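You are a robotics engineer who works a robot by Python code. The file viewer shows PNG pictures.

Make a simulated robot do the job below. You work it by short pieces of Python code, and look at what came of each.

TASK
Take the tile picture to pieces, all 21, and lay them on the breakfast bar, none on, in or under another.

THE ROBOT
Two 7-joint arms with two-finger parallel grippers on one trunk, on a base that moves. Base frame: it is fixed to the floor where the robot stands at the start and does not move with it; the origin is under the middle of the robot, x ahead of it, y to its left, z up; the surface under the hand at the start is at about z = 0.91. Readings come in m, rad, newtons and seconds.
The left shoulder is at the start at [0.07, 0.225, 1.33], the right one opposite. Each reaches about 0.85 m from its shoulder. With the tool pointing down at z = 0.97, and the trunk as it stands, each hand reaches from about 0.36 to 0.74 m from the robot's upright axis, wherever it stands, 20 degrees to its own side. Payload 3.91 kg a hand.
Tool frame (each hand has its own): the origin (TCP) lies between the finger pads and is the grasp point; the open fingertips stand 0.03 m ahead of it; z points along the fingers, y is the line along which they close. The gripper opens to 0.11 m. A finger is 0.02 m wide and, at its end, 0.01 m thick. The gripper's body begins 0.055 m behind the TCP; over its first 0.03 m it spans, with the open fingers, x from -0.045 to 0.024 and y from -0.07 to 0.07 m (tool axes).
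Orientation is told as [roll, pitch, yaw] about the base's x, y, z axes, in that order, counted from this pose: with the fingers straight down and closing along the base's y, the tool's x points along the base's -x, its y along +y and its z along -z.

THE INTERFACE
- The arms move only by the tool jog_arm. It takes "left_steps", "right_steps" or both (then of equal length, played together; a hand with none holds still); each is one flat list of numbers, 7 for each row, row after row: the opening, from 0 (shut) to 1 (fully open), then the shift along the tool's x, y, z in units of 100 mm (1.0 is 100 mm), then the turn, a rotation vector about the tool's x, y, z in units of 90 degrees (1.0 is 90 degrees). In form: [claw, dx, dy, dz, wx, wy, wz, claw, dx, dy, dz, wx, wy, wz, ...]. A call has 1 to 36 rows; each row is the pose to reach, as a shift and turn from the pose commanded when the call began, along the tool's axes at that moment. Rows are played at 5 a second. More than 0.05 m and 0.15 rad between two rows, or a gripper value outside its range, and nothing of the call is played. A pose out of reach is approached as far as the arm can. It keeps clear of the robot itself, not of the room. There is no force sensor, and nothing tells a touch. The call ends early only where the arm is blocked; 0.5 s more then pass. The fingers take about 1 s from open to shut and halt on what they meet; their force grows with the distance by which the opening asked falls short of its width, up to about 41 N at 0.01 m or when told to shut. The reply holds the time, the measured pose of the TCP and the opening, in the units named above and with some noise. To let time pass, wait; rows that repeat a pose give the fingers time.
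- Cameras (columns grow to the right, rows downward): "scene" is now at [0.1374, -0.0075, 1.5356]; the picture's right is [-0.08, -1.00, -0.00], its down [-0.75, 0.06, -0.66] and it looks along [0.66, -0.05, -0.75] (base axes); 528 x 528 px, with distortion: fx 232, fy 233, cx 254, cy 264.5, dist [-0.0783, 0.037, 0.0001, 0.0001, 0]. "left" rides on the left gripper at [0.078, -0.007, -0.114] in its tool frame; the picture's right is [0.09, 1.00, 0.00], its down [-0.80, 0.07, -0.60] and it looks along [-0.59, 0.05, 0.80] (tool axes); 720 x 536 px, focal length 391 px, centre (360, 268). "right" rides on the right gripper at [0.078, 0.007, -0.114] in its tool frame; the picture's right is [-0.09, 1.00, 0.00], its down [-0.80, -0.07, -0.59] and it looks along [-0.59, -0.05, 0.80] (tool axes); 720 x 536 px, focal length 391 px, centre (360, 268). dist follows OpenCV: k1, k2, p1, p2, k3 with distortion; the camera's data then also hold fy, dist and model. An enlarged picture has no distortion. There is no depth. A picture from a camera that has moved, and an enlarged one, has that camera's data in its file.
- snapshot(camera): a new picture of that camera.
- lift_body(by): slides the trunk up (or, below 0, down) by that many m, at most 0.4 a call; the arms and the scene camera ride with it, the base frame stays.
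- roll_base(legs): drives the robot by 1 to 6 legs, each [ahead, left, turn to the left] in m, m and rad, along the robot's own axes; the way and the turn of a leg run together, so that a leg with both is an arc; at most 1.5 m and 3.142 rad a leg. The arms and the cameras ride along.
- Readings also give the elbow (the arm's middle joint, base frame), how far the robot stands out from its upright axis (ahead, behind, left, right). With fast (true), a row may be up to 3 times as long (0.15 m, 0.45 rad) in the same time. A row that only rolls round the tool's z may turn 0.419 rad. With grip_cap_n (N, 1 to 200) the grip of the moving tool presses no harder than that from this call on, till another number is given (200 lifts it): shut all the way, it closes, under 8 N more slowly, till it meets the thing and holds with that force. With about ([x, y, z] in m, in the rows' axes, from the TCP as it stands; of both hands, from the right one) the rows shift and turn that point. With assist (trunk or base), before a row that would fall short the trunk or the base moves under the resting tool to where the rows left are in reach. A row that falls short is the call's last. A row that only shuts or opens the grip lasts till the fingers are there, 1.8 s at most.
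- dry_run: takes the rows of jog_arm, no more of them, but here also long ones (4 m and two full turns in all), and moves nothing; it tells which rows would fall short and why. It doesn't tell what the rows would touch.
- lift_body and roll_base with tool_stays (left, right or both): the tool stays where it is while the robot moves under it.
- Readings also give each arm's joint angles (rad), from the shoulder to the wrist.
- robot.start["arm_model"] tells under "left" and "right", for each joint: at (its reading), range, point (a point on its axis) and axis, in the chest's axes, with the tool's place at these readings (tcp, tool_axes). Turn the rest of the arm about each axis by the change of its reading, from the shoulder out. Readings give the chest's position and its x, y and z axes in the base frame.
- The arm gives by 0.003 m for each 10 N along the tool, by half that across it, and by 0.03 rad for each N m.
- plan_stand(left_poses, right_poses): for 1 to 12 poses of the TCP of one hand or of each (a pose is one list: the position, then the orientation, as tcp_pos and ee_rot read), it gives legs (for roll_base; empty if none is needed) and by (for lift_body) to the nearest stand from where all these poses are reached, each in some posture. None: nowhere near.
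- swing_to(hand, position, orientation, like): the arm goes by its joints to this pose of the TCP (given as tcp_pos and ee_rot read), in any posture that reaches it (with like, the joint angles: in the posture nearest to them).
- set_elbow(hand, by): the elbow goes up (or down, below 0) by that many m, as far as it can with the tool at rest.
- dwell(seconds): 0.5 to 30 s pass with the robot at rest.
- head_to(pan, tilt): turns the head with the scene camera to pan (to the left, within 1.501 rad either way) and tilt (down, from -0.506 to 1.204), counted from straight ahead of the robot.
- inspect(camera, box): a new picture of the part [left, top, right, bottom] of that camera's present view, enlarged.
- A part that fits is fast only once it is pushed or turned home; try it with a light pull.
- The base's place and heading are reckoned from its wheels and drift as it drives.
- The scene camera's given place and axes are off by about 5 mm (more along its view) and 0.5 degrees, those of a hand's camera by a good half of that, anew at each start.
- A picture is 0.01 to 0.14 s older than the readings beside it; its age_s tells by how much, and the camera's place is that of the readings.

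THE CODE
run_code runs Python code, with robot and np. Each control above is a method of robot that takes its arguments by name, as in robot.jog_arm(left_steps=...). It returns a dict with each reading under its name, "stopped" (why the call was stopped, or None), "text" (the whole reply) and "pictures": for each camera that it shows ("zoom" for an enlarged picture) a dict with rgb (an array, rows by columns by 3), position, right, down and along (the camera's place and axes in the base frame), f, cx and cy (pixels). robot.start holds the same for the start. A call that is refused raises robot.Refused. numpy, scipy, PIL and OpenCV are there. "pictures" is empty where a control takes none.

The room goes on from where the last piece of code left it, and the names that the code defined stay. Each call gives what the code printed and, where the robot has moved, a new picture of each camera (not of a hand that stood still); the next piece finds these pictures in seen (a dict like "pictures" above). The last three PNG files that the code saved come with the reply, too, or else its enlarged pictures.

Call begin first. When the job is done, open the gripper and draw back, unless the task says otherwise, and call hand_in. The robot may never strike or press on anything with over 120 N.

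Request:
begin()

```text
The code runs in /workdir/runs/start0.
clock: 0.0
left_tcp_pos: [0.5758, 0.1795, 1.251]
left_ee_rot: [0.002, 0.001, 0.001]
left_finger_gap: 0.1099
left_joint angles: [2.269, 0.326, -2.213, 1.236, -1.461, 0.733, 2.304]
left_elbow: [0.3011, 0.3032, 1.5057]
right_tcp_pos: [0.5088, -0.346, 1.2066]
right_ee_rot: [0.001, 0.0, 0.0]
right_finger_gap: 0.1101
right_joint angles: [-0.571, 2.45, 0.487, 1.632, -1.215, 0.684, 2.229]
right_elbow: [0.212, -0.41, 1.5193]
trunk travel left (down, up): [-0.825, 0.115]
robot x, y, heading: [-0.0021, -0.0001, 0.0]
stands out: [0.626, 0.265, 0.386, 0.489]
chest position: [0.0056, -0.0006, 1.3285]
chest axes: [[1.0, 0.0, -0.0045], [0.0, 1.0, 0.0008], [0.0045, -0.0008, 1.0]]
head pan, tilt: [-0.079, 0.848]
at 0 s; pictures: scene, right, left
```

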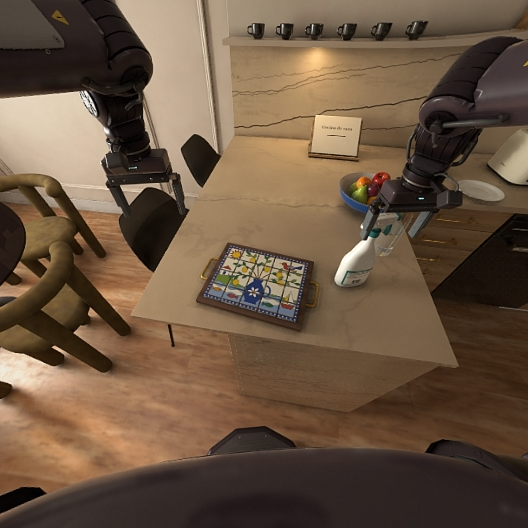

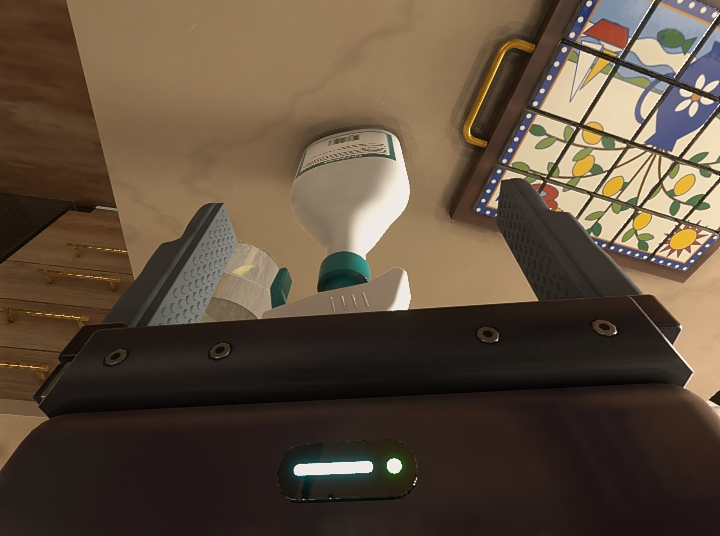

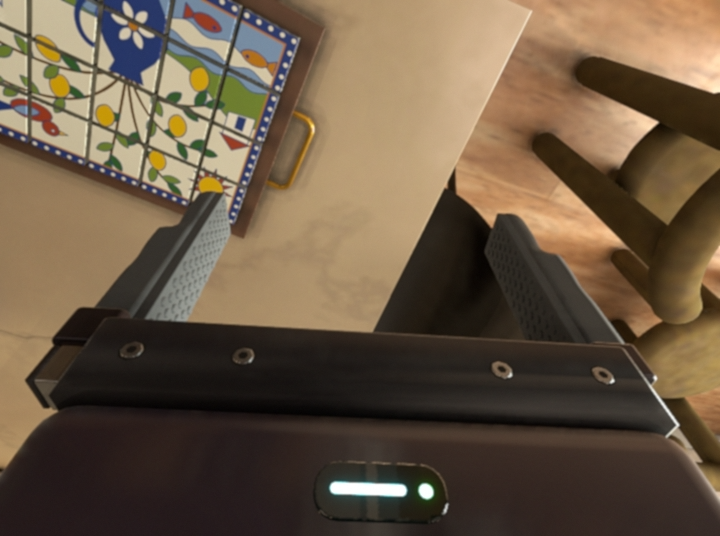

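```python
r=robot.inspect(camera="scene", box=[180,210,340,370])
r2=robot.inspect(camera="right", box=[430,0,720,290])
r3=robot.inspect(camera="left", box=[0,0,340,260])
print(r['text'])
print(robot.start.keys())
print(robot.start['arm_model'])
import os; print(os.listdir('.'))
```

```text
3.23 times; it has an f, cx and cy of its own
dict_keys(['stopped', 'text', 'clock', 'left_tcp_pos', 'left_ee_rot', 'left_finger_gap', 'left_joint angles', 'left_elbow', 'right_tcp_pos', 'right_ee_rot', 'right_finger_gap', 'right_joint angles', 'right_elbow', 'trunk travel left (down, up)', 'robot x, y, heading', 'stands out', 'chest position', 'chest axes', 'head pan, tilt', 'pictures', 'arm_model'])
{'left': {'at': [2.26963, 0.32638, -2.21395, 1.23587, -1.46084, 0.73356, 2.30349], 'range': [[-1.15192, 2.96706], [-0.40143, 2.56563], [-2.56563, 2.56563], [0.03491, 2.51327], [-1.46608, 1.46608], [-2.00713, 2.00713], [-3.00197, 3.00197]], 'point': [[0.064, 0.156, 0.0004], [0.064, 0.226, 0.0003], [0.129, 0.2549, 0.0554], [0.2924, 0.3072, 0.1782], [0.5269, 0.1443, 0.1708], [0.5611, 0.1815, 0.1154], [0.5616, 0.1815, 0.0604]], 'axis': [[0.0, -1.0, 0.0008], [-0.6468, 0.0006, 0.7627], [-0.7224, -0.3211, -0.6124], [0.3709, 0.5674, -0.7351], [-0.4904, -0.5525, -0.6739], [-0.7431, 0.6691, -0.0078], [-0.0098, 0.0007, 1.0]], 'slides': [False, False, False, False, False, False, False], 'tcp': [0.5629, 0.1814, -0.0746], 'tool_axes': [[-1.0, 0.0003, -0.0098], [0.0003, 1.0, -0.0007], [0.0098, -0.0007, -1.0]]}, 'right': {'at': [-0.57125, 2.45097, 0.48695, 1.63223, -1.21545, 0.68347, 2.22826], 'range': [[-1.15192, 2.96706], [-0.40143, 2.56563], [-2.56563, 2.56563], [0.03491, 2.51327], [-1.46608, 1.46608], [-2.00713, 2.00713], [-3.00197, 3.00197]], 'point': [[0.064, -0.154, 0.0006], [0.064, -0.224, 0.0007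], [0.1012, -0.2812, 0.0592], [0.2062, -0.4077, 0.1915], [0.466, -0.3063, 0.1293], [0.4954, -0.3438, 0.0714], [0.4959, -0.3438, 0.0164]], 'axis': [[0.0, -1.0, 0.0008], [-0.8437, 0.0004, 0.5368], [0.4138, -0.6365, 0.6509], [-0.0925, 0.6818, 0.7256], [0.4687, -0.6132, 0.6359], [0.7914, 0.6112, 0.0061], [0.0083, -0.0008, -1.0]], 'slides': [False, False, False, False, False, False, False], 'tcp': [0.497, -0.344, -0.1186], 'tool_axes': [[-1.0, -0.0002, -0.0083], [-0.0002, 1.0, -0.0008], [0.0083, -0.0008, -1.0]]}}
['now.json', '.link', '.new', '.mark', '.shown', 'printed.txt', 'pics']
at 0 s; pictures: 002_zoom.png, 003_zoom.png, 004_zoom.png
```

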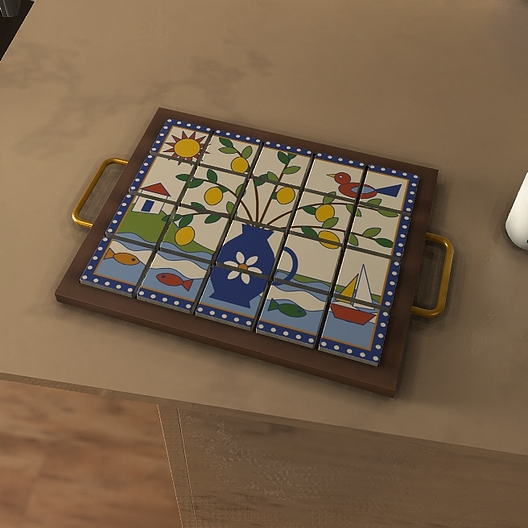

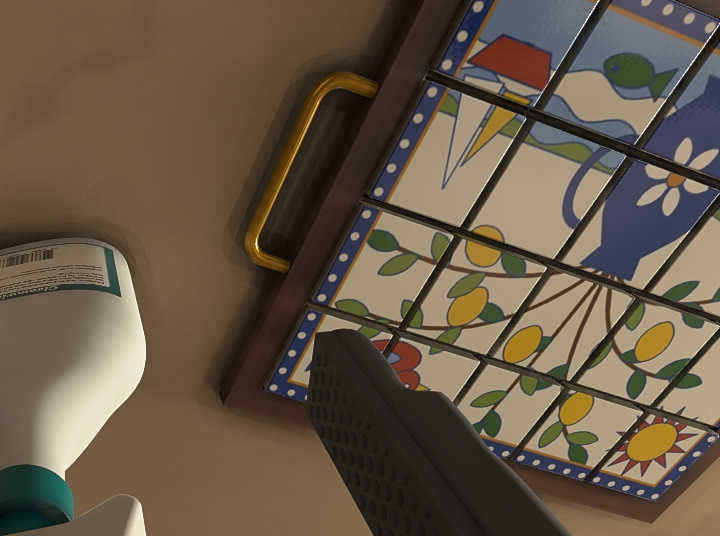

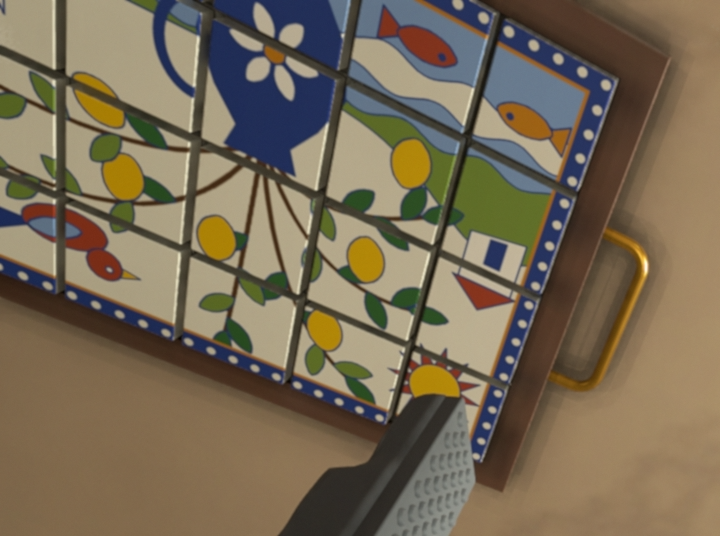

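```python
import cv2, time
from scipy.spatial.transform import Rotation as Rot
from PIL import Image
R0=np.diag([-1.,1,-1])
def Rof(rpy): return Rot.from_euler('xyz',rpy).as_matrix()@R0
def rpyof(R): return Rot.from_matrix(R@R0.T).as_euler('xyz')
def ray(p,u,v):
    fy=p.get('fy',p['f'])
    x=(u-p['cx'])/p['f']; y=(v-p['cy'])/fy
    if p.get('dist') is not None:
        K=np.array([[p['f'],0,p['cx']],[0,fy,p['cy']],[0,0,1.]])
        q=cv2.undistortPoints(np.array([[[u,v]]],float),K,np.array(p['dist'],float))[0,0]; x,y=q
    d=np.array(p['along'])+x*np.array(p['right'])+y*np.array(p['down'])
    return np.array(p['position']),d/np.linalg.norm(d)
def onz(p,u,v,z):
    o,d=ray(p,u,v); return o+d*(z-o[2])/d[2]
def proj(p,P):
    P=np.atleast_2d(np.array(P,float))-np.array(p['position'])
    c=np.stack([P@np.array(p['right']),P@np.array(p['down']),P@np.array(p['along'])],1)
    fy=p.get('fy',p['f'])
    x=c[:,0]/c[:,2]; y=c[:,1]/c[:,2]
    if p.get('dist') is not None:
        k1,k2,p1,p2,k3=p['dist']; r2=x*x+y*y; k=1+k1*r2+k2*r2**2+k3*r2**3
        x,y=x*k+2*p1*x*y+p2*(r2+2*x*x), y*k+p1*(r2+2*y*y)+2*p2*x*y
    return np.stack([p['cx']+p['f']*x,p['cy']+fy*y],1)
def tri(*obs):
    A=np.zeros((3,3));b=np.zeros(3)
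    for p,u,v in obs:
        o,d=ray(p,u,v);M=np.eye(3)-np.outer(d,d);A+=M;b+=M@o
    X=np.linalg.solve(A,b)
    return X,[float(np.linalg.norm(np.cross(X-ray(*o)[0],ray(*o)[1]))) for o in obs]
np.set_printoptions(precision=4,suppress=True)
S=robot.start['pictures']
print({k:v for k,v in S['scene'].items() if k!='rgb'})
zs=r['pictures']['zoom'];zr=r2['pictures']['zoom'];zl=r3['pictures']['zoom']
print({k:v for k,v in zs.items() if k!='rgb'})
# tray corners
print('far-left',tri((zs,160,108),(zr,654,520),(zl,502,488)))
print('far-right',tri((zs,438,169),(zr,220,398)))
print('near-left',tri((zs,55,291),(zl,670,58)))
for n,(u,v) in dict(fl=(160,108),fr=(438,169),nl=(55,291),nr=(397,388),tfl=(166,119),tfr=(420,176),tnl=(80,279),tnr=(379,361)).items(): print(n,onz(zs,u,v,0.925))
for n,(u,v) in dict(nl=(131,315),nr=(458,366),fl=(234,136),bottle=(348,283),glass=(385,252),bowl=(362,205),card=(333,158),r2=(425,280),r3=(405,232)).items(): print(n,onz(S['scene'],u,v,0.91))
```

```text
{'position': array([ 0.1374, -0.0075,  1.5356]), 'right': array([-0.0779, -0.997 , -0.0004]), 'down': array([-0.7505,  0.0589, -0.6582]), 'along': array([ 0.6562, -0.0509, -0.7528]), 'f': 232.0, 'cx': 254.0, 'cy': 264.5, 'fy': 233.0, 'dist': array([-0.0783,  0.037 ,  0.0001,  0.0001,  0.    ]), 'model': 'radial', 'age_s': 0.029}
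{'position': array([ 0.1374, -0.0075,  1.5356]), 'right': array([-0.0779, -0.997 , -0.0004]), 'down': array([-0.7505,  0.0589, -0.6582]), 'along': array([ 0.6562, -0.0509, -0.7528]), 'f': 748.6, 'cx': 243.8, 'cy': 179.3, 'age_s': 0.029}
far-left (array([0.7739, 0.0439, 0.933 ]), [0.005717739754477252, 0.004692793314212663, 0.0029416987502584252])
far-right (array([ 0.6482, -0.2567,  0.9402]), [0.00536195672832304, 0.0053619567283229655])
near-left (array([0.5351, 0.1421, 0.9339]), [0.0018269322503026563, 0.001826932250302728])
fl [0.789  0.0413 0.925 ]
fr [ 0.6679 -0.2623  0.925 ]
nl [0.542  0.1427 0.925 ]
nr [ 0.4185 -0.163   0.925 ]
tfl [0.7698 0.0344 0.925 ]
tfr [ 0.6594 -0.2402  0.925 ]
tnl [0.5539 0.1197 0.925 ]
tnr [ 0.4451 -0.1525  0.925 ]
nl [0.5079 0.3427 0.91  ]
nr [ 0.2824 -0.5654  0.91  ]
fl [ 1.9177 -0.0013  0.91  ]
bottle [ 0.5752 -0.3609  0.91  ]
glass [ 0.7067 -0.557   0.91  ]
bowl [ 1.0139 -0.5881  0.91  ]
card [ 1.5145 -0.6057  0.91  ]
r2 [ 0.5647 -0.6397  0.91  ]
r3 [ 0.8136 -0.6984  0.91  ]
at 0 s; pictures: none, as the robot has not moved
```

```python
ST=dict(robot.start)
def upd(r):
    global ST
    for k,v in r.items():
        if k not in('pictures',): ST[k]=v
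    if r.get('stopped'): print('STOPPED:',r['stopped'])
    return r
def pose(h): return np.array(ST[h+'_tcp_pos'],float),Rof(ST[h+'_ee_rot'])
GR={'left':1.0,'right':1.0}
def mkrows(p0,Rs,wps,step=0.04,rstep=0.13):
    rows=[];p,R=p0,Rs
    for w in wps:
        p1,R1,g=w[:3]; s=w[3] if len(w)>3 else step
        p1=np.array(p1,float)
        rv=Rot.from_matrix(R.T@R1).as_rotvec()
        n=max(1,int(np.ceil(np.linalg.norm(p1-p)/s-1e-6)),int(np.ceil(np.linalg.norm(rv)/rstep)))
        for i in range(1,n+1):
            t=i/n; pp=p+(p1-p)*t; RR=R@Rot.from_rotvec(rv*t).as_matrix()
            rows.append([g,*(Rs.T@(pp-p0)*10),*(Rot.from_matrix(Rs.T@RR).as_rotvec()/(np.pi/2))])
        p,R=p1,R1
    return rows
def path(h,wps,dry=False,step=0.04,**kw):
    p0,Rs=pose(h)
    rows=mkrows(p0,Rs,wps,step)
    assert len(rows)<=36,len(rows)
    a={h+'_steps':[float(x) for r in rows for x in r]}
    if dry: return robot.dry_run(**a)
    r=upd(robot.jog_arm(**a,**kw)); GR[h]=wps[-1][2]
    return r
def go(h,p,R=None,g=None,**kw):
    if R is None: R=pose(h)[1]
    if g is None: g=GR[h]
    return path(h,[(p,R,g)],**kw)
def show(h): print(h,np.array(ST[h+'_tcp_pos']),np.array(ST[h+'_ee_rot']),'gap',ST[h+'_finger_gap'],'t',ST['clock'])
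def Rd(yaw,pitch=0,roll=0): return Rof([roll,pitch,yaw])
YAW=np.radians(-22)
rr=path('right',[([0.52,-0.32,1.25],Rd(0),1),([0.60,-0.10,1.22],Rd(YAW),1),([0.62,-0.08,1.12],Rd(YAW),1)],dry=True);print(rr['text'])
```

```text
right hand would fall short: row 4, 5, 6, 7, 8, 9, 10, 11 (row 4: joint 2, 5 at its end (1 is at the shoulder); short by 0.02 m and 0.035 rad; another posture of the arm reaches the last pose; with assist the robot looks for a place from which the rows are in reach)
at 0 s; pictures: scene
```

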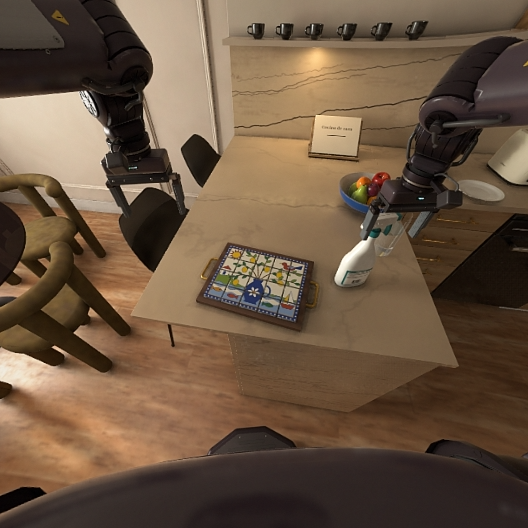

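```python
AM=robot.start['arm_model']
def fk_chest(h,q):
    m=AM[h]; R=np.eye(3); t=np.zeros(3); pts=[];axs=[]
    for i in range(7):
        a=np.array(m['axis'][i]);a=a/np.linalg.norm(a);p=np.array(m['point'][i])
        pts.append(R@p+t);axs.append(R@a)
        Ri=Rot.from_rotvec(a*(q[i]-m['at'][i])).as_matrix()
        t=t+R@(p-Ri@p); R=R@Ri
    return R@np.array(m['tcp'])+t, R@np.array(m['tool_axes']).T, np.array(pts),np.array(axs)
def chest(): return np.array(ST['chest position']),np.array(ST['chest axes']).T
def fk(h,q,ch=None):
    c,C=ch or chest(); p,R,pts,axs=fk_chest(h,q); return c+C@p,C@R,c+pts@C.T,axs@C.T
for h in('left','right'):
    p,R,pts,_=fk(h,ST[h+'_joint angles']);print(p,rpyof(R),pts[3]); show(h)
def ik(h,p,R,q0,ch=None,it=80,center=0.0):
    rg=np.array(AM[h]['range']);q=np.array(q0,float);mid=rg.mean(1);hw=(rg[:,1]-rg[:,0])/2
    for k in range(it):
        pp,RR,pts,axs=fk(h,q,ch)
        e=np.r_[p-pp,0.3*Rot.from_matrix(R@RR.T).as_rotvec()]
        J=np.vstack([np.cross(axs,pp-pts).T,0.3*axs.T])
        Jp=J.T@np.linalg.inv(J@J.T+1e-4*np.eye(6))
        dq=Jp@e
        if center and k<it-10:
            u=(q-mid)/hw; dq+=(np.eye(7)-np.linalg.pinv(J)@J)@(-center*u**5/hw)
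        dq*=min(1,0.3/max(1e-9,np.abs(dq).max()))
        q=np.clip(q+dq,rg[:,0]+0.01,rg[:,1]-0.01)
        if not center and np.linalg.norm(e)<2e-4: break
    pp,RR,pts,_=fk(h,q,ch)
    err=np.linalg.norm(np.r_[p-pp,0.3*Rot.from_matrix(R@RR.T).as_rotvec()])
    return q,err,np.minimum(q-rg[:,0],rg[:,1]-q).min(),pts[3]
def iks(h,p,R,n=25,ch=None):
    rg=np.array(AM[h]['range']);out=[];rs=np.random.RandomState(0)
    for i in range(n):
        q0=ST[h+'_joint angles'] if i==0 else rs.uniform(rg[:,0],rg[:,1])
        q,e,m,el=ik(h,np.array(p),R,q0,ch,it=60,center=0.3)
        if e<0.002 and not any(np.abs(q-o[0]).max()<0.25 for o in out): out.append((q,m,el))
    return sorted(out,key=lambda o:-o[1])
t=time.time()
for h,p in (('right',[0.6,-0.08,1.10]),('right',[0.6,-0.08,0.95]),('left',[0.6,0,0.95])):
    print(h,p)
    for o in iks(h,p,Rd(YAW),n=12): print(o[0].round(2),round(o[1],2),o[2].round(2))
print(time.time()-t)
```

```text
[0.5681 0.1805 1.2513] [ 0.0002 -0.0052 -0.0006] [0.2989 0.3063 1.5055]
left [0.5758 0.1795 1.251 ] [0.002 0.001 0.001] gap 0.1099 t 0.0
[ 0.5021 -0.3445  1.2075] [ 0.0015 -0.0042 -0.0009] [ 0.2125 -0.4087  1.5186]
right [ 0.5088 -0.346   1.2066] [0.001 0.    0.   ] gap 0.1101 t 0.0
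right [0.6, -0.08, 1.1]
right [0.6, -0.08, 0.95]
[ 0.61 -0.15 -0.22  1.12  0.01 -1.75  0.64] 0.25 [ 0.25 -0.17  1.1 ]
[ 0.68 -0.17 -0.39  1.    0.78 -1.74  0.01] 0.24 [ 0.27 -0.17  1.11]
[ 0.67 -0.17 -0.03  1.02 -0.74 -1.75  1.25] 0.23 [ 0.27 -0.17  1.11]
left [0.6, 0, 0.95]
[ 0.88 -0.23 -0.18  0.67 -1.01 -1.58  0.92] 0.17 [0.31 0.15 1.16]
[ 1.51 -0.23 -2.2   0.55 -1.16  0.48  2.09] 0.17 [0.36 0.14 1.3 ]
[ 0.76 -0.25 -0.19  0.86 -0.6  -1.66  0.53] 0.15 [0.28 0.15 1.13]
[ 0.74 -0.31 -0.4   0.85  0.63 -1.66 -0.52] 0.09 [0.27 0.13 1.13]
1.521805763244629
at 0 s; pictures: none, as the robot has not moved
```

```python
c,C=chest()
for dz in (0.1,0,-0.15):
  ch=(c+[0,0,dz],C)
  for z in (0.96,):
    print('dz',dz,'z',z)
    for x in (0.75,0.65,0.55,0.45):
        s=''
        for y in (0.1,0,-0.1,-0.2,-0.3,-0.45):
            o=iks('right',[x,y,z],Rd(0),n=5,ch=ch)
            s+=' %5.2f'%(o[0][1] if o else -1)
        print(x,s)
```

```text
dz 0.1 z 0.96
0.75  -1.00 -1.00 -1.00 -1.00 -1.00 -1.00
0.65  -1.00 -1.00 -1.00 -1.00 -1.00 -1.00
0.55  -1.00 -1.00 -1.00  0.35  0.20  0.29
0.45  -1.00 -1.00 -1.00  0.42  0.19  0.30
dz 0 z 0.96
0.75  -1.00 -1.00 -1.00 -1.00 -1.00 -1.00
0.65  -1.00 -1.00 -1.00  0.25  0.27 -1.00
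0.55  -1.00 -1.00 -1.00  0.26  0.13  0.16
0.45  -1.00 -1.00 -1.00  0.32  0.05  0.17
dz -0.15 z 0.96
0.75  -1.00 -1.00 -1.00 -1.00 -1.00 -1.00
0.65  -1.00 -1.00  0.14  0.21  0.08  0.25
0.55  -1.00 -1.00 -1.00  0.22  0.07  0.13
0.45   0.13 -1.00 -1.00  0.20  0.25  0.35
at 0 s; pictures: none, as the robot has not moved
```

```python
from scipy.optimize import least_squares
def _rod(a,th):
    K=np.array([[0,-a[2],a[1]],[a[2],0,-a[0]],[-a[1],a[0],0]]);return np.eye(3)+np.sin(th)*K+(1-np.cos(th))*K@K
_A={h:np.array([np.array(a)/np.linalg.norm(a) for a in AM[h]['axis']]) for h in AM}
_P={h:np.array(AM[h]['point']) for h in AM}
def fk_chest(h,q):
    m=AM[h]; R=np.eye(3); t=np.zeros(3); pts=[];axs=[]
    for i in range(7):
        a=_A[h][i];p=_P[h][i]
        pts.append(R@p+t);axs.append(R@a)
        Ri=_rod(a,q[i]-m['at'][i])
        t=t+R@(p-Ri@p); R=R@Ri
    return R@np.array(m['tcp'])+t, R@np.array(m['tool_axes']).T, np.array(pts),np.array(axs)
def ik(h,p,R,q0,ch=None,w=0.01):
    rg=np.array(AM[h]['range']);mid=rg.mean(1);hw=(rg[:,1]-rg[:,0])/2
    def f(q):
        pp,RR,pts,axs=fk(h,q,ch)
        return np.r_[pp-p,0.3*cv2.Rodrigues(RR@R.T)[0].ravel(),w*((q-mid)/hw)**5]
    def J(q):
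        pp,RR,pts,axs=fk(h,q,ch)
        return np.vstack([np.cross(axs,pp-pts).T,0.3*axs.T,np.diag(w*5*((q-mid)/hw)**4/hw)])
    s=least_squares(f,np.clip(q0,rg[:,0]+.02,rg[:,1]-.02),J,bounds=(rg[:,0],rg[:,1]),max_nfev=60)
    q=s.x
    return q,np.linalg.norm(s.fun[:6]),np.minimum(q-rg[:,0],rg[:,1]-q).min(),fk(h,q,ch)[2][3]
def iks(h,p,R,n=10,ch=None):
    rg=np.array(AM[h]['range']);out=[];rs=np.random.RandomState(0)
    for i in range(n):
        q0=np.array(ST[h+'_joint angles']) if i==0 else rs.uniform(rg[:,0],rg[:,1])
        q,e,m,el=ik(h,np.array(p),R,q0,ch)
        if e<0.004 and not any(np.abs(q-o[0]).max()<0.25 for o in out): out.append((q,m,el))
    return sorted(out,key=lambda o:-o[1])
t=time.time()
for dz in (0,-0.12):
  ch=(c+[0,0,dz],C)
  for z in (0.96,):
    print('dz',dz,'z',z)
    for x in (0.75,0.65,0.55,0.45):
        s=''
        for y in (0.1,0,-0.1,-0.2,-0.3,-0.45):
            o=iks('right',[x,y,z],Rd(0),n=6,ch=ch)
            s+=' %5.2f'%(o[0][1] if o else -1)
        print(x,s)
print(time.time()-t)
for o in iks('right',[0.6,-0.22,0.96],Rd(0),n=25): print(o[0].round(2),round(o[1],2),o[2].round(2))
```

```text
dz 0 z 0.96
0.75  -1.00 -1.00 -1.00 -1.00 -1.00 -1.00
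0.65  -1.00 -1.00 -1.00 -1.00 -1.00 -1.00
0.55  -1.00 -1.00 -1.00 -1.00 -1.00 -1.00
0.45   0.00  0.00 -1.00 -1.00  0.08  0.20
dz -0.12 z 0.96
0.75  -1.00 -1.00 -1.00 -1.00 -1.00 -1.00
0.65  -1.00 -1.00 -1.00 -1.00 -1.00 -1.00
0.55   0.00 -1.00 -1.00 -1.00  0.07  0.16
0.45   0.11  0.06 -1.00  0.12  0.27  0.39
9.202544689178467
[ 1.58  0.41 -2.03  1.02 -1.18  0.24  2.22] 0.28 [ 0.35 -0.33  1.32]
[ 0.56  0.01 -0.07  1.24  0.19 -1.81 -0.14] 0.2 [ 0.25 -0.23  1.09]
[ 1.69 -0.38  2.28  1.07  1.02  0.4  -2.34] 0.03 [ 0.35 -0.13  1.35]
at 0 s; pictures: none, as the robot has not moved
```

```python
def fkb(h,Q):
    m=AM[h];n=len(Q);R=np.tile(np.eye(3),(n,1,1));t=np.zeros((n,3));pts=[];axs=[]
    for i in range(7):
        a=_A[h][i];p=_P[h][i]
        pts.append(R@p+t);axs.append(R@a)
        K=np.array([[0,-a[2],a[1]],[a[2],0,-a[0]],[-a[1],a[0],0]]);th=(Q[:,i]-m['at'][i])[:,None,None]
        Ri=np.eye(3)+np.sin(th)*K+(1-np.cos(th))*(K@K)
        t=t+np.einsum('nij,nj->ni',R,p-Ri@p);R=R@Ri
    return R@np.array(m['tcp'])+t,R@np.array(m['tool_axes']).T,np.stack(pts,1),np.stack(axs,1)
def iks(h,p,R,n=150,ch=None,seeds=None,thr=0.3):
    c,C=ch or chest(); p=C.T@(np.array(p)-c);R=C.T@R
    rg=np.array(AM[h]['range']);mid=rg.mean(1);hw=(rg[:,1]-rg[:,0])/2
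    Q=np.random.RandomState(0).uniform(rg[:,0],rg[:,1],(n,7)) if seeds is None else np.array(seeds,float)
    for k in range(70):
        pp,RR,pts,axs=fkb(h,Q)
        e=np.c_[p-pp,0.25*Rot.from_matrix(R@RR.transpose(0,2,1)).as_rotvec()]
        J=np.concatenate([np.cross(axs,pp[:,None]-pts),0.25*axs],2).transpose(0,2,1)
        Jp=J.transpose(0,2,1)@np.linalg.inv(J@J.transpose(0,2,1)+(1e-3 if k<50 else 1e-5)*np.eye(6))
        dq=np.einsum('nij,nj->ni',Jp,e)
        if 10<k<55:
            g=0.12*(np.exp(-(Q-rg[:,0])/0.25)-np.exp(-(rg[:,1]-Q)/0.25))
            dq+=g-np.einsum('nij,nj->ni',Jp@J,g)
        dq*=np.minimum(1,0.4/np.maximum(1e-9,np.abs(dq).max(1)))[:,None]
        Q=np.clip(Q+dq,rg[:,0],rg[:,1])
    err=np.linalg.norm(e,axis=1);m=np.minimum(Q-rg[:,0],rg[:,1]-Q).min(1)
    out=[]
    for i in np.argsort(-m):
        if err[i]<0.002 and not any(np.abs(Q[i]-o[0]).max()<thr for o in out): out.append((Q[i],m[i],c+C@pts[i,3]))
    return out
t=time.time()
for dz in (0.1,0,-0.12):
  ch=(c+[0,0,dz],C)
  for z in (0.96,):
    print('dz',dz,'z',z)
    for x in (0.75,0.65,0.55,0.45,0.35):
        s=''
        for y in (0.1,0,-0.1,-0.2,-0.3,-0.45):
            o=iks('right',[x,y,z],Rd(0),n=60,ch=ch)
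            s+=' %5.2f'%(o[0][1] if o else -1)
        print(x,s)
print(time.time()-t)
for o in iks('right',[0.6,-0.12,0.96],Rd(0))[:12]: print(o[0].round(2),round(o[1],2),o[2].round(2))
```

```text
dz 0.1 z 0.96
0.75  -1.00 -1.00 -1.00 -1.00 -1.00 -1.00
0.65  -1.00 -1.00  0.26  0.44  0.48 -1.00
0.55   0.03  0.29  0.37  0.43  0.45  0.58
0.45   0.21  0.30  0.32  0.37  0.43  0.44
0.35   0.28  0.32  0.33  0.40  0.46  0.53
dz 0 z 0.96
0.75  -1.00 -1.00 -1.00 -1.00 -1.00 -1.00
0.65  -1.00  0.14  0.34  0.41  0.44  0.48
0.55   0.03  0.24  0.28  0.32  0.38  0.30
0.45   0.14  0.11  0.22  0.28  0.36  0.23
0.35   0.15  0.14  0.04  0.25  0.31  0.59
dz -0.12 z 0.96
0.75  -1.00 -1.00 -1.00 -1.00 -1.00 -1.00
0.65  -1.00  0.11  0.22  0.20  0.24  0.29
0.55   0.04  0.23  0.25  0.24  0.20  0.25
0.45   0.12  0.07  0.10  0.22  0.25  0.38
0.35   0.23  0.25  0.03  0.11  0.20  0.43
8.624184370040894
[ 1.6   0.18 -2.1   0.96 -1.15  0.32  2.41] 0.32 [ 0.37 -0.26  1.33]
[ 0.59 -0.11 -0.18  1.19  0.05 -1.79  0.15] 0.22 [ 0.25 -0.19  1.09]
[ 0.59 -0.13 -0.08  1.18 -0.26 -1.79  0.4 ] 0.22 [ 0.25 -0.19  1.09]
[ 0.61 -0.09 -0.28  1.17  0.4  -1.79 -0.12] 0.21 [ 0.26 -0.19  1.1 ]
[ 0.62 -0.15  0.01  1.14 -0.59 -1.8   0.65] 0.21 [ 0.26 -0.18  1.1 ]
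[ 0.65 -0.08 -0.36  1.11  0.72 -1.8  -0.36] 0.2 [ 0.27 -0.19  1.1 ]
[ 0.67 -0.16  0.1   1.06 -0.89 -1.81  0.9 ] 0.2 [ 0.27 -0.18  1.11]
[ 0.71 -0.09 -0.43  1.01  1.02 -1.82 -0.62] 0.19 [ 0.28 -0.19  1.12]
[ 1.47  0.21 -1.79  0.86 -1.32  0.07  2.24] 0.14 [ 0.36 -0.27  1.29]
[ 0.82 -0.14 -0.46  0.82  1.39 -1.82 -0.97] 0.07 [ 0.3  -0.17  1.14]
at 0 s; pictures: none, as the robot has not moved
```

```python
for n,(u,v) in dict(a=(350,411),b=(243,396),c=(412,378)).items(): print(n,onz(S['scene'],u,v,0.0))
r=upd(robot.lift_body(by=0.10));print(r['text'])
for p,R in (([0.58,-0.14,1.25],Rd(YAW)),([0.58,-0.14,1.15],Rd(YAW)),([0.55,-0.14,1.12],Rd(YAW,0.4))):
  print(p)
  for o in iks('right',p,R,thr=0.6)[:5]: print(o[0].round(2),round(o[1],2),o[2].round(2))
```

```text
a [ 0.3124 -0.5788  0.    ]
b [0.4451 0.0351 0.    ]
c [ 0.4501 -1.0348  0.    ]
clock: 1.8
left_tcp_pos: [0.5746, 0.1792, 1.349]
left_ee_rot: [0.002, 0.001, 0.001]
left_finger_gap: 0.1099
left_joint angles: [2.271, 0.325, -2.217, 1.234, -1.461, 0.737, 2.302]
left_elbow: [0.3006, 0.3041, 1.6074]
right_tcp_pos: [0.5096, -0.3447, 1.3054]
right_ee_rot: [0.002, 0.002, 0.0]
right_finger_gap: 0.1101
right_joint angles: [-0.571, 2.452, 0.487, 1.63, -1.215, 0.686, 2.227]
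right_elbow: [0.2106, -0.4063, 1.6207]
trunk travel left (down, up): [-0.925, 0.015]
robot x, y, heading: [-0.0021, -0.0001, 0.0]
stands out: [0.627, 0.265, 0.386, 0.489]
chest position: [0.0076, -0.0017, 1.4286]
chest axes: [[1.0, 0.0, -0.0047], [0.0, 1.0, 0.0008], [0.0047, -0.0008, 1.0]]
head pan, tilt: [-0.079, 0.848]
[0.58, -0.14, 1.25]
[ 2.05  0.3  -2.13  1.26 -1.32  0.55  2.86] 0.15 [ 0.34 -0.3   1.55]
[0.58, -0.14, 1.15]
[ 1.78  0.35 -2.    1.22 -1.3   0.3   2.83] 0.17 [ 0.36 -0.31  1.48]
[0.55, -0.14, 1.12]
[ 1.74  0.15 -2.31  0.92 -1.28  0.92  2.65] 0.19 [ 0.37 -0.26  1.47]
[ 1.74 -0.23  2.55  0.82  1.44  0.81 -1.57] 0.01 [ 0.36 -0.17  1.46]
at 2 s; pictures: scene, right, left
```

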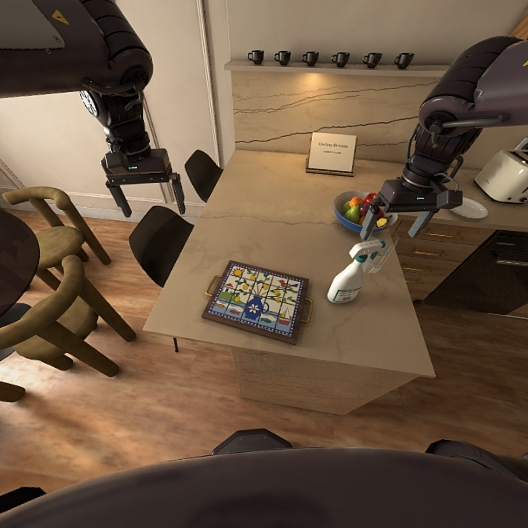

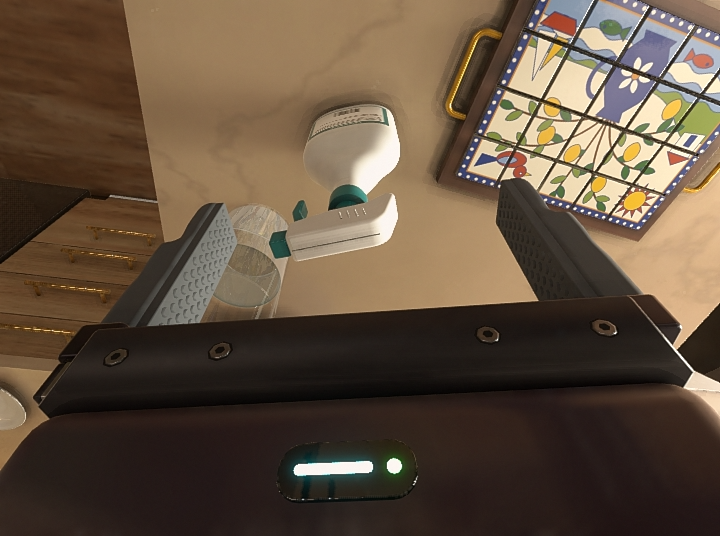

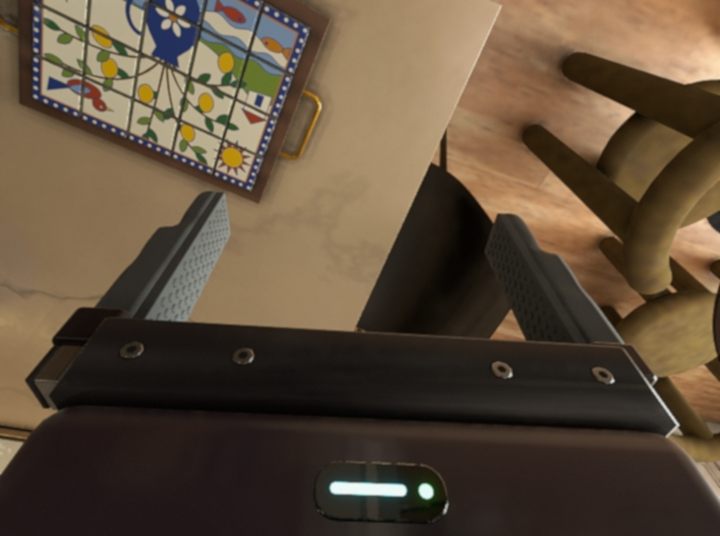

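```python
SR=seen['right'];SL=seen['left'];SS=seen['scene']
print('bottle top',tri((SR,335,228),(SS,372,243)))
o=iks('right',[0.56,-0.17,1.29],Rd(np.radians(20)),thr=0.6)
for x in o: print(x[0].round(2),round(x[1],2),x[2].round(2))
r=upd(robot.swing_to(hand='right',position=[0.56,-0.17,1.29],orientation=[0,0,float(np.radians(20))],like=[float(v) for v in o[0][0]]));print(r['text'])
```

```text
bottle top (array([ 0.5583, -0.3647,  1.205 ]), [0.005442325015184842, 0.005442325015184779])
[ 2.25  0.36 -2.29  1.42 -1.23  0.69  2.17] 0.23 [ 0.3  -0.32  1.6 ]
clock: 7.9
left_tcp_pos: [0.5733, 0.1793, 1.3493]
left_ee_rot: [0.002, 0.001, 0.001]
left_finger_gap: 0.1099
left_joint angles: [2.272, 0.326, -2.213, 1.237, -1.464, 0.733, 2.302]
left_elbow: [0.3006, 0.3041, 1.6074]
right_tcp_pos: [0.5616, -0.1706, 1.2903]
right_ee_rot: [0.007, 0.0, 0.35]
right_finger_gap: 0.1101
right_joint angles: [2.224, 0.391, -2.229, 1.419, -1.292, 0.646, 2.142]
right_elbow: [0.3011, -0.3253, 1.5909]
trunk travel left (down, up): [-0.925, 0.015]
robot x, y, heading: [-0.0021, -0.0001, 0.0]
stands out: [0.627, 0.265, 0.387, 0.406]
chest position: [0.0071, -0.0006, 1.4285]
chest axes: [[1.0, 0.0, -0.0048], [0.0, 1.0, 0.0001], [0.0048, -0.0001, 1.0]]
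head pan, tilt: [-0.079, 0.848]
at 8 s; pictures: scene, right
```

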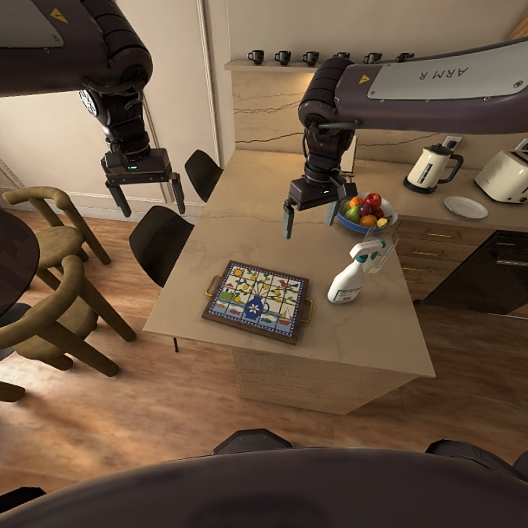

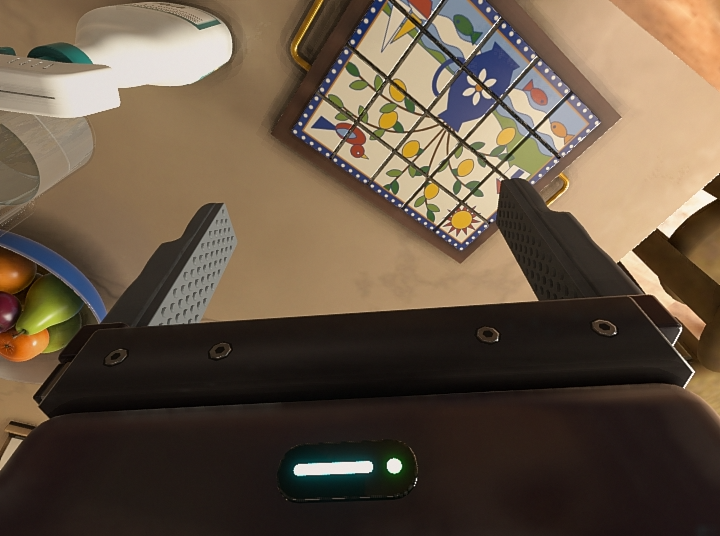

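```python
SR2=seen['right']
r=path('right',[([0.52,-0.10,1.25],Rd(0.1),1),([0.47,-0.06,1.02],Rd(0.0),1)],dry=True);print(r['text'])
r=path('right',[([0.52,-0.10,1.25],Rd(0.1),1),([0.47,-0.06,1.02],Rd(0.0),1)]);print(r['text'])
SR3=r['pictures'].get('right')
print(r['pictures'].keys())
```

```text
every row is in reach
clock: 10.2
left_tcp_pos: [0.5738, 0.1813, 1.3505]
left_ee_rot: [0.0, 0.001, 0.001]
left_finger_gap: 0.1099
left_joint angles: [2.278, 0.323, -2.215, 1.229, -1.473, 0.742, 2.293]
left_elbow: [0.3016, 0.3062, 1.6068]
right_tcp_pos: [0.4684, -0.059, 1.02]
right_ee_rot: [-0.007, -0.003, 0.001]
right_finger_gap: 0.1101
right_joint angles: [1.602, 0.271, -2.084, 1.55, -1.07, 0.03, 2.852]
right_elbow: [0.3641, -0.2868, 1.4278]
right joints allow a turn about the tool's z of: [0.349, -6.109]
trunk travel left (down, up): [-0.925, 0.015]
robot x, y, heading: [-0.0021, -0.0001, 0.0]
stands out: [0.627, 0.265, 0.387, 0.363]
chest position: [0.0082, -0.0002, 1.4262]
chest axes: [[1.0, 0.0, -0.005], [0.0, 1.0, -0.0004], [0.005, 0.0004, 1.0]]
head pan, tilt: [-0.079, 0.848]
dict_keys([])
at 10 s; pictures: scene, right
```

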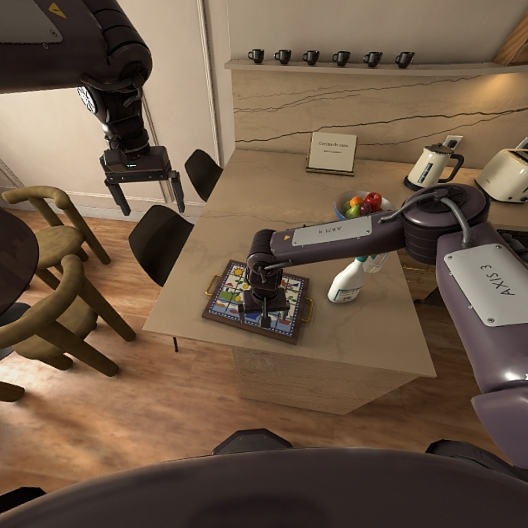

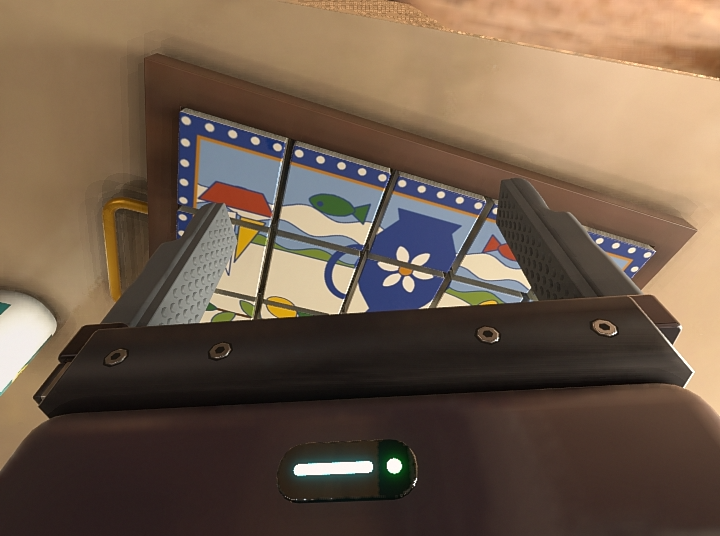

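```python
SR3=seen['right']
z1=robot.inspect(camera='right',box=[130,40,330,190])['pictures']['zoom']
r=path('right',[([0.38,-0.08,1.00],Rd(0.1,-0.5),1)],dry=True);print(r['text'])
```

```text
every row is in reach
at 10 s; pictures: scene, 014_zoom.png
```

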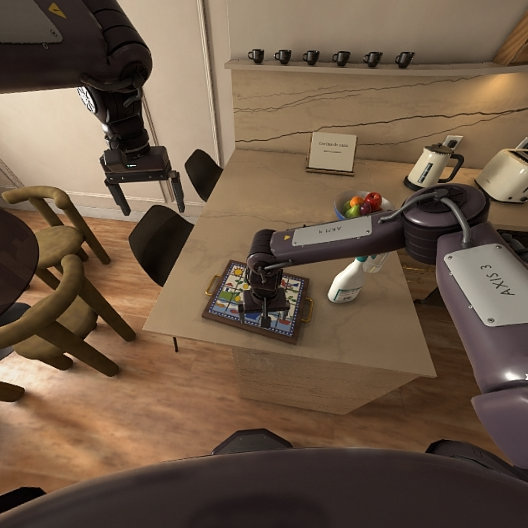

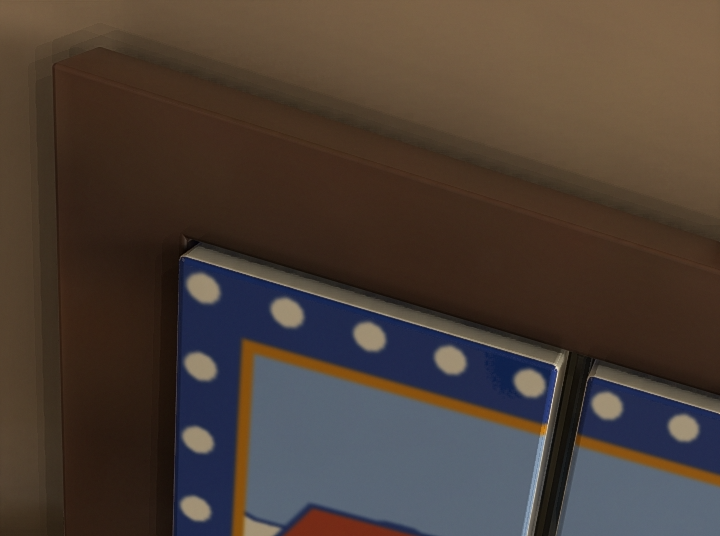

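```python
r=path('right',[([0.42,-0.08,1.00],Rd(0.1,-0.5),1)]);show('right');print(ST['right_joint angles'])
SR4=robot.snapshot(camera='right')['pictures']['right']
uv=proj(SR4,[0.45,-0.15,0.935])[0];print(uv)
z2=robot.inspect(camera='right',box=[int(uv[0]-70),int(uv[1]-60),int(uv[0]+90),int(uv[1]+60)])['pictures']['zoom']
z3=robot.inspect(camera='right',box=[290,int(uv[1]-40),450,int(uv[1]+80)])['pictures']['zoom']
```

```text
right [ 0.4197 -0.0826  0.9994] [ 0.002 -0.497  0.096] gap 0.1101 t 12.2
[1.401, 0.538, -2.063, 1.99, -0.89, -0.836, 2.759]
[213.6075 172.4365]
at 12 s; pictures: scene, right, 019_zoom.png, 020_zoom.png
```

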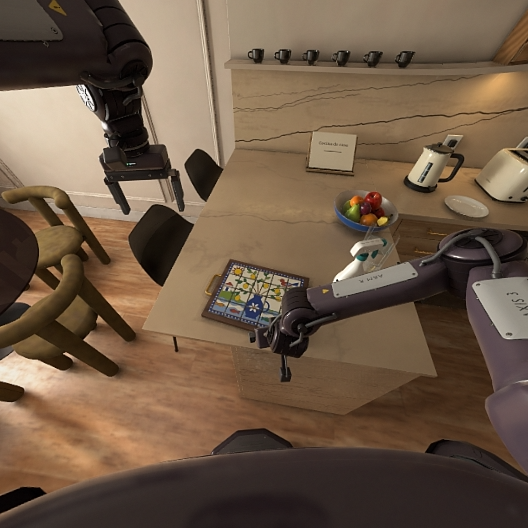

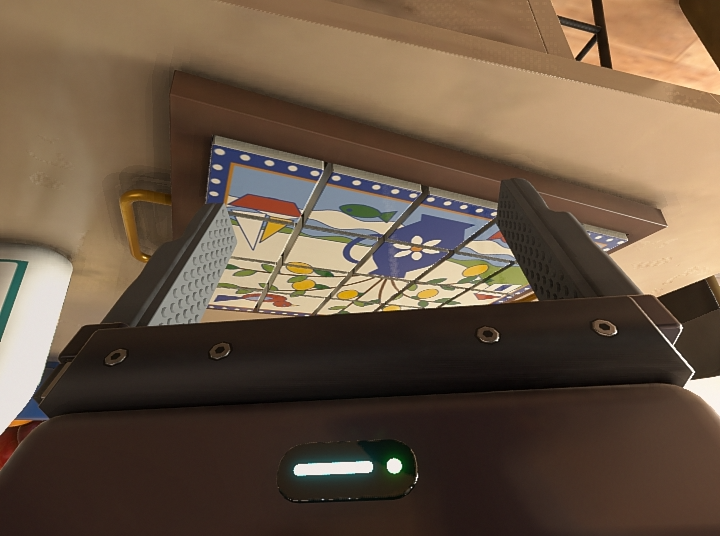

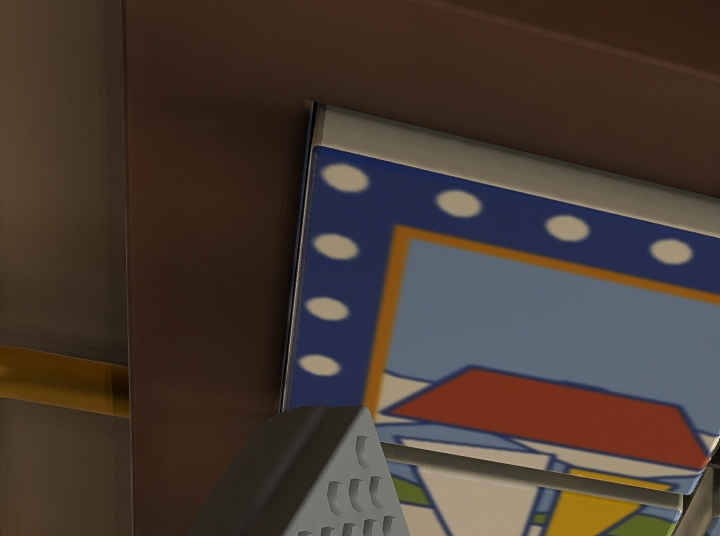

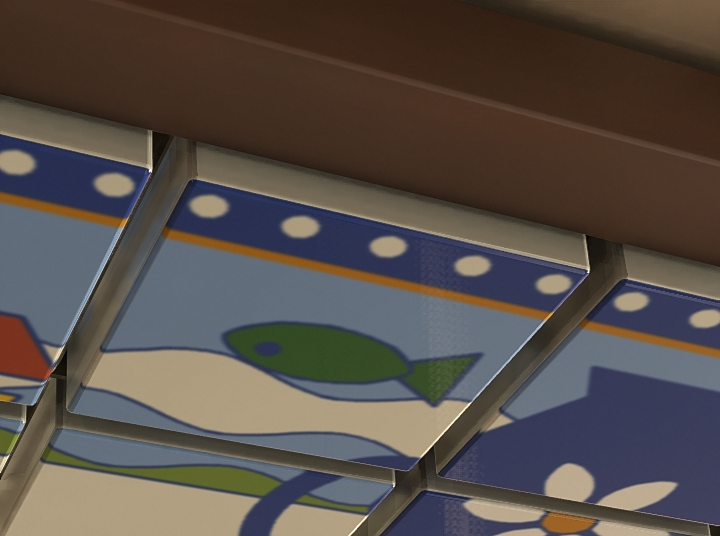

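```python
print('tile top corner',tri((z1,181,257),(z2,313,148)))
print('frame inner corner',tri((z1,185,237),(z2,308,102)))
print('frame outer top',tri((z1,55,65),(SR4,171,93)))
print('frame outer bot',tri((z1,100,47),(SR4,175,70)))
print('tile1 other corner',tri((z1,558,366),(z3,149,170)))
print('tile2 corner',tri((z1,590,376),(z3,192,180)))
print('tile2 corner b',tri((SR3,390,175),(z3,588,271)))
print('tile5 corner',tri((SR3,656,252),(SR4,628,240)))
print('frame near left top',tri((SR3,697,230),(SR4,667,225)))
def ortho(p,z,c0,yaw,w,h,res=0.0005):
    # top view: picture up = +a (ahead), left = +b
    a=np.array([np.cos(yaw),np.sin(yaw),0]);b=np.array([-np.sin(yaw),np.cos(yaw),0])
    W=int(w/res);H=int(h/res)
    jj,ii=np.meshgrid(np.arange(W),np.arange(H))
    P=np.array([c0[0],c0[1],z])+((H/2-ii)*res)[...,None]*a+((W/2-jj)*res)[...,None]*b
    uv=proj(p,P.reshape(-1,3)).reshape(H,W,2).astype(np.float32)
    dep=((P-p['position'])@p['along']);uv[dep<0.01]=-10
    return cv2.remap(np.ascontiguousarray(p['rgb']),uv[...,0],uv[...,1],cv2.INTER_CUBIC)
ims=[ortho(p,0.936,[0.6,-0.06],YAW,0.42,0.34,0.0007) for p in (SR2,SR3,SL,SS)]
Image.fromarray(np.vstack([np.hstack(ims[:2]),np.hstack(ims[2:])])).save('o.png')
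```

```text
tile top corner (array([ 0.4341, -0.1455,  0.9322]), [0.0004046353366367646, 0.00040463533663692556])
frame inner corner (array([ 0.4325, -0.1461,  0.9275]), [0.000346113222566924, 0.00034611322256690403])
frame outer top (array([ 0.4101, -0.1555,  0.9265]), [3.431123551844537e-05, 3.431123551847629e-05])
frame outer bot (array([ 0.4099, -0.1556,  0.913 ]), [0.00039231121500209404, 0.0003923112150020605])
tile1 other corner (array([ 0.4537, -0.0963,  0.9319]), [0.00042450897505775495, 0.00042450897505773695])
tile2 corner (array([ 0.4554, -0.0917,  0.9322]), [0.000224384491844667, 0.00022438449184472535])
tile2 corner b (array([ 0.4764, -0.0425,  0.9312]), [5.128876693235084e-05, 5.128876693236073e-05])
tile5 corner (array([0.5411, 0.1205, 0.9314]), [8.223714234091391e-05, 8.223714234091235e-05])
frame near left top (array([0.5305, 0.1442, 0.9259]), [2.4795689980081203e-05, 2.4795689979838735e-05])
at 12 s; pictures: o.png
```

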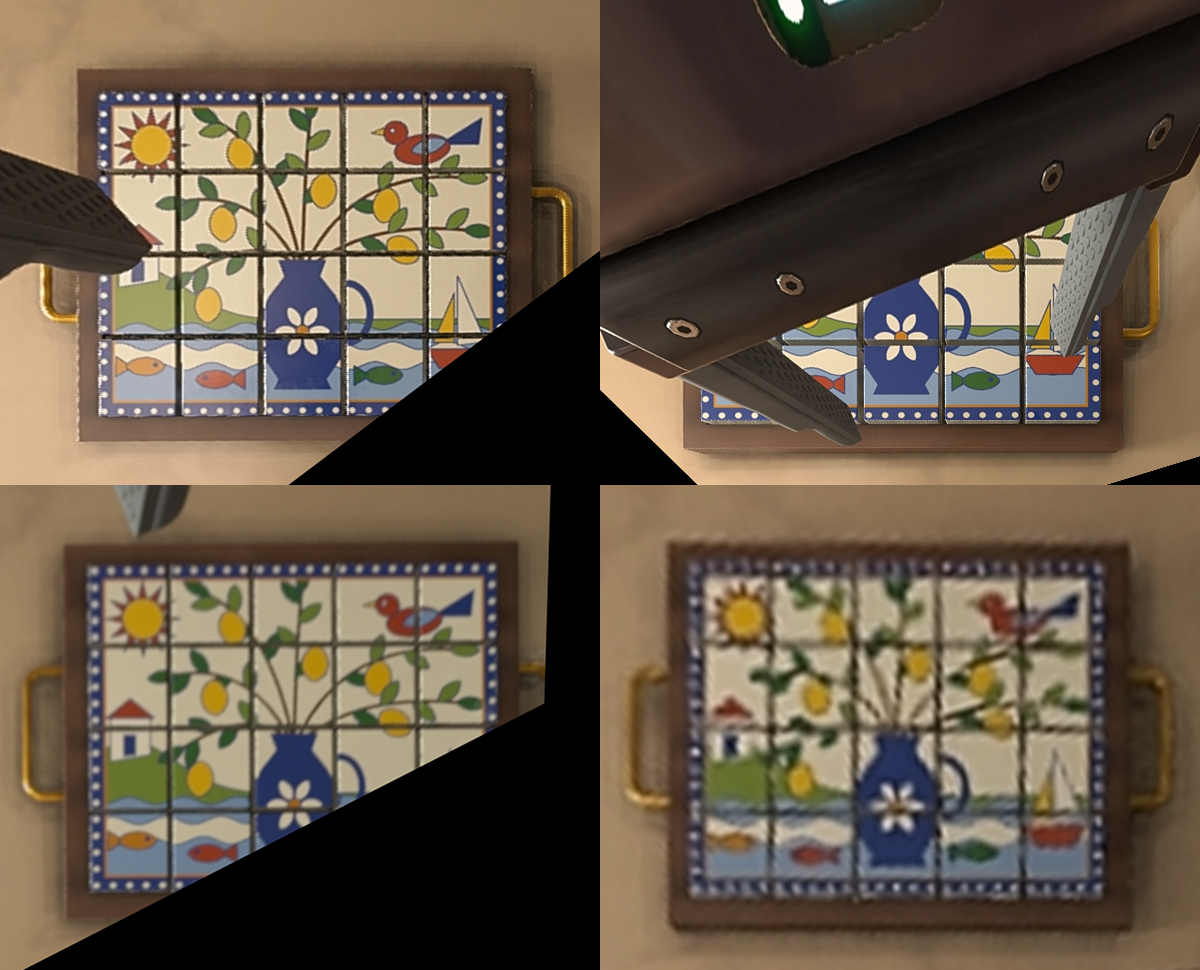

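```python
SS2=seen['scene']
print('NL corner',tri((S['scene'],131,315),(S['left'],531,11),(SL,501,5)))
for n,(u,v) in dict(stoolleg=(173,346),chair1=(128,336),chair2=(108,372),chair3=(104,259),chair4=(5,398),p1=(243,396),p2=(350,411)).items(): print(n,onz(S['scene'],u,v,0.0))
im=ortho(S['scene'],0.911,[0.85,-0.1],np.radians(-14),1.3,1.2,0.0015)
im2=ortho(SS,0.0,[0.4,0.1],np.radians(-14),2.6,2.4,0.003)
Image.fromarray(np.hstack([im,im2])).save('o.png')
```

```text
NL corner (array([0.5061, 0.3402, 0.9131]), [0.0007529602688459996, 0.0016642858110617435, 0.0017633931793080517])
stoolleg [0.7858 0.4972 0.    ]
chair1 [0.8785 0.8301 0.    ]
chair2 [0.6382 0.8957 0.    ]
chair3 [1.6516 1.2655 0.    ]
chair4 [0.5391 1.4573 0.    ]
p1 [0.4451 0.0351 0.    ]
p2 [ 0.3124 -0.5788  0.    ]
at 12 s; pictures: o.png
```

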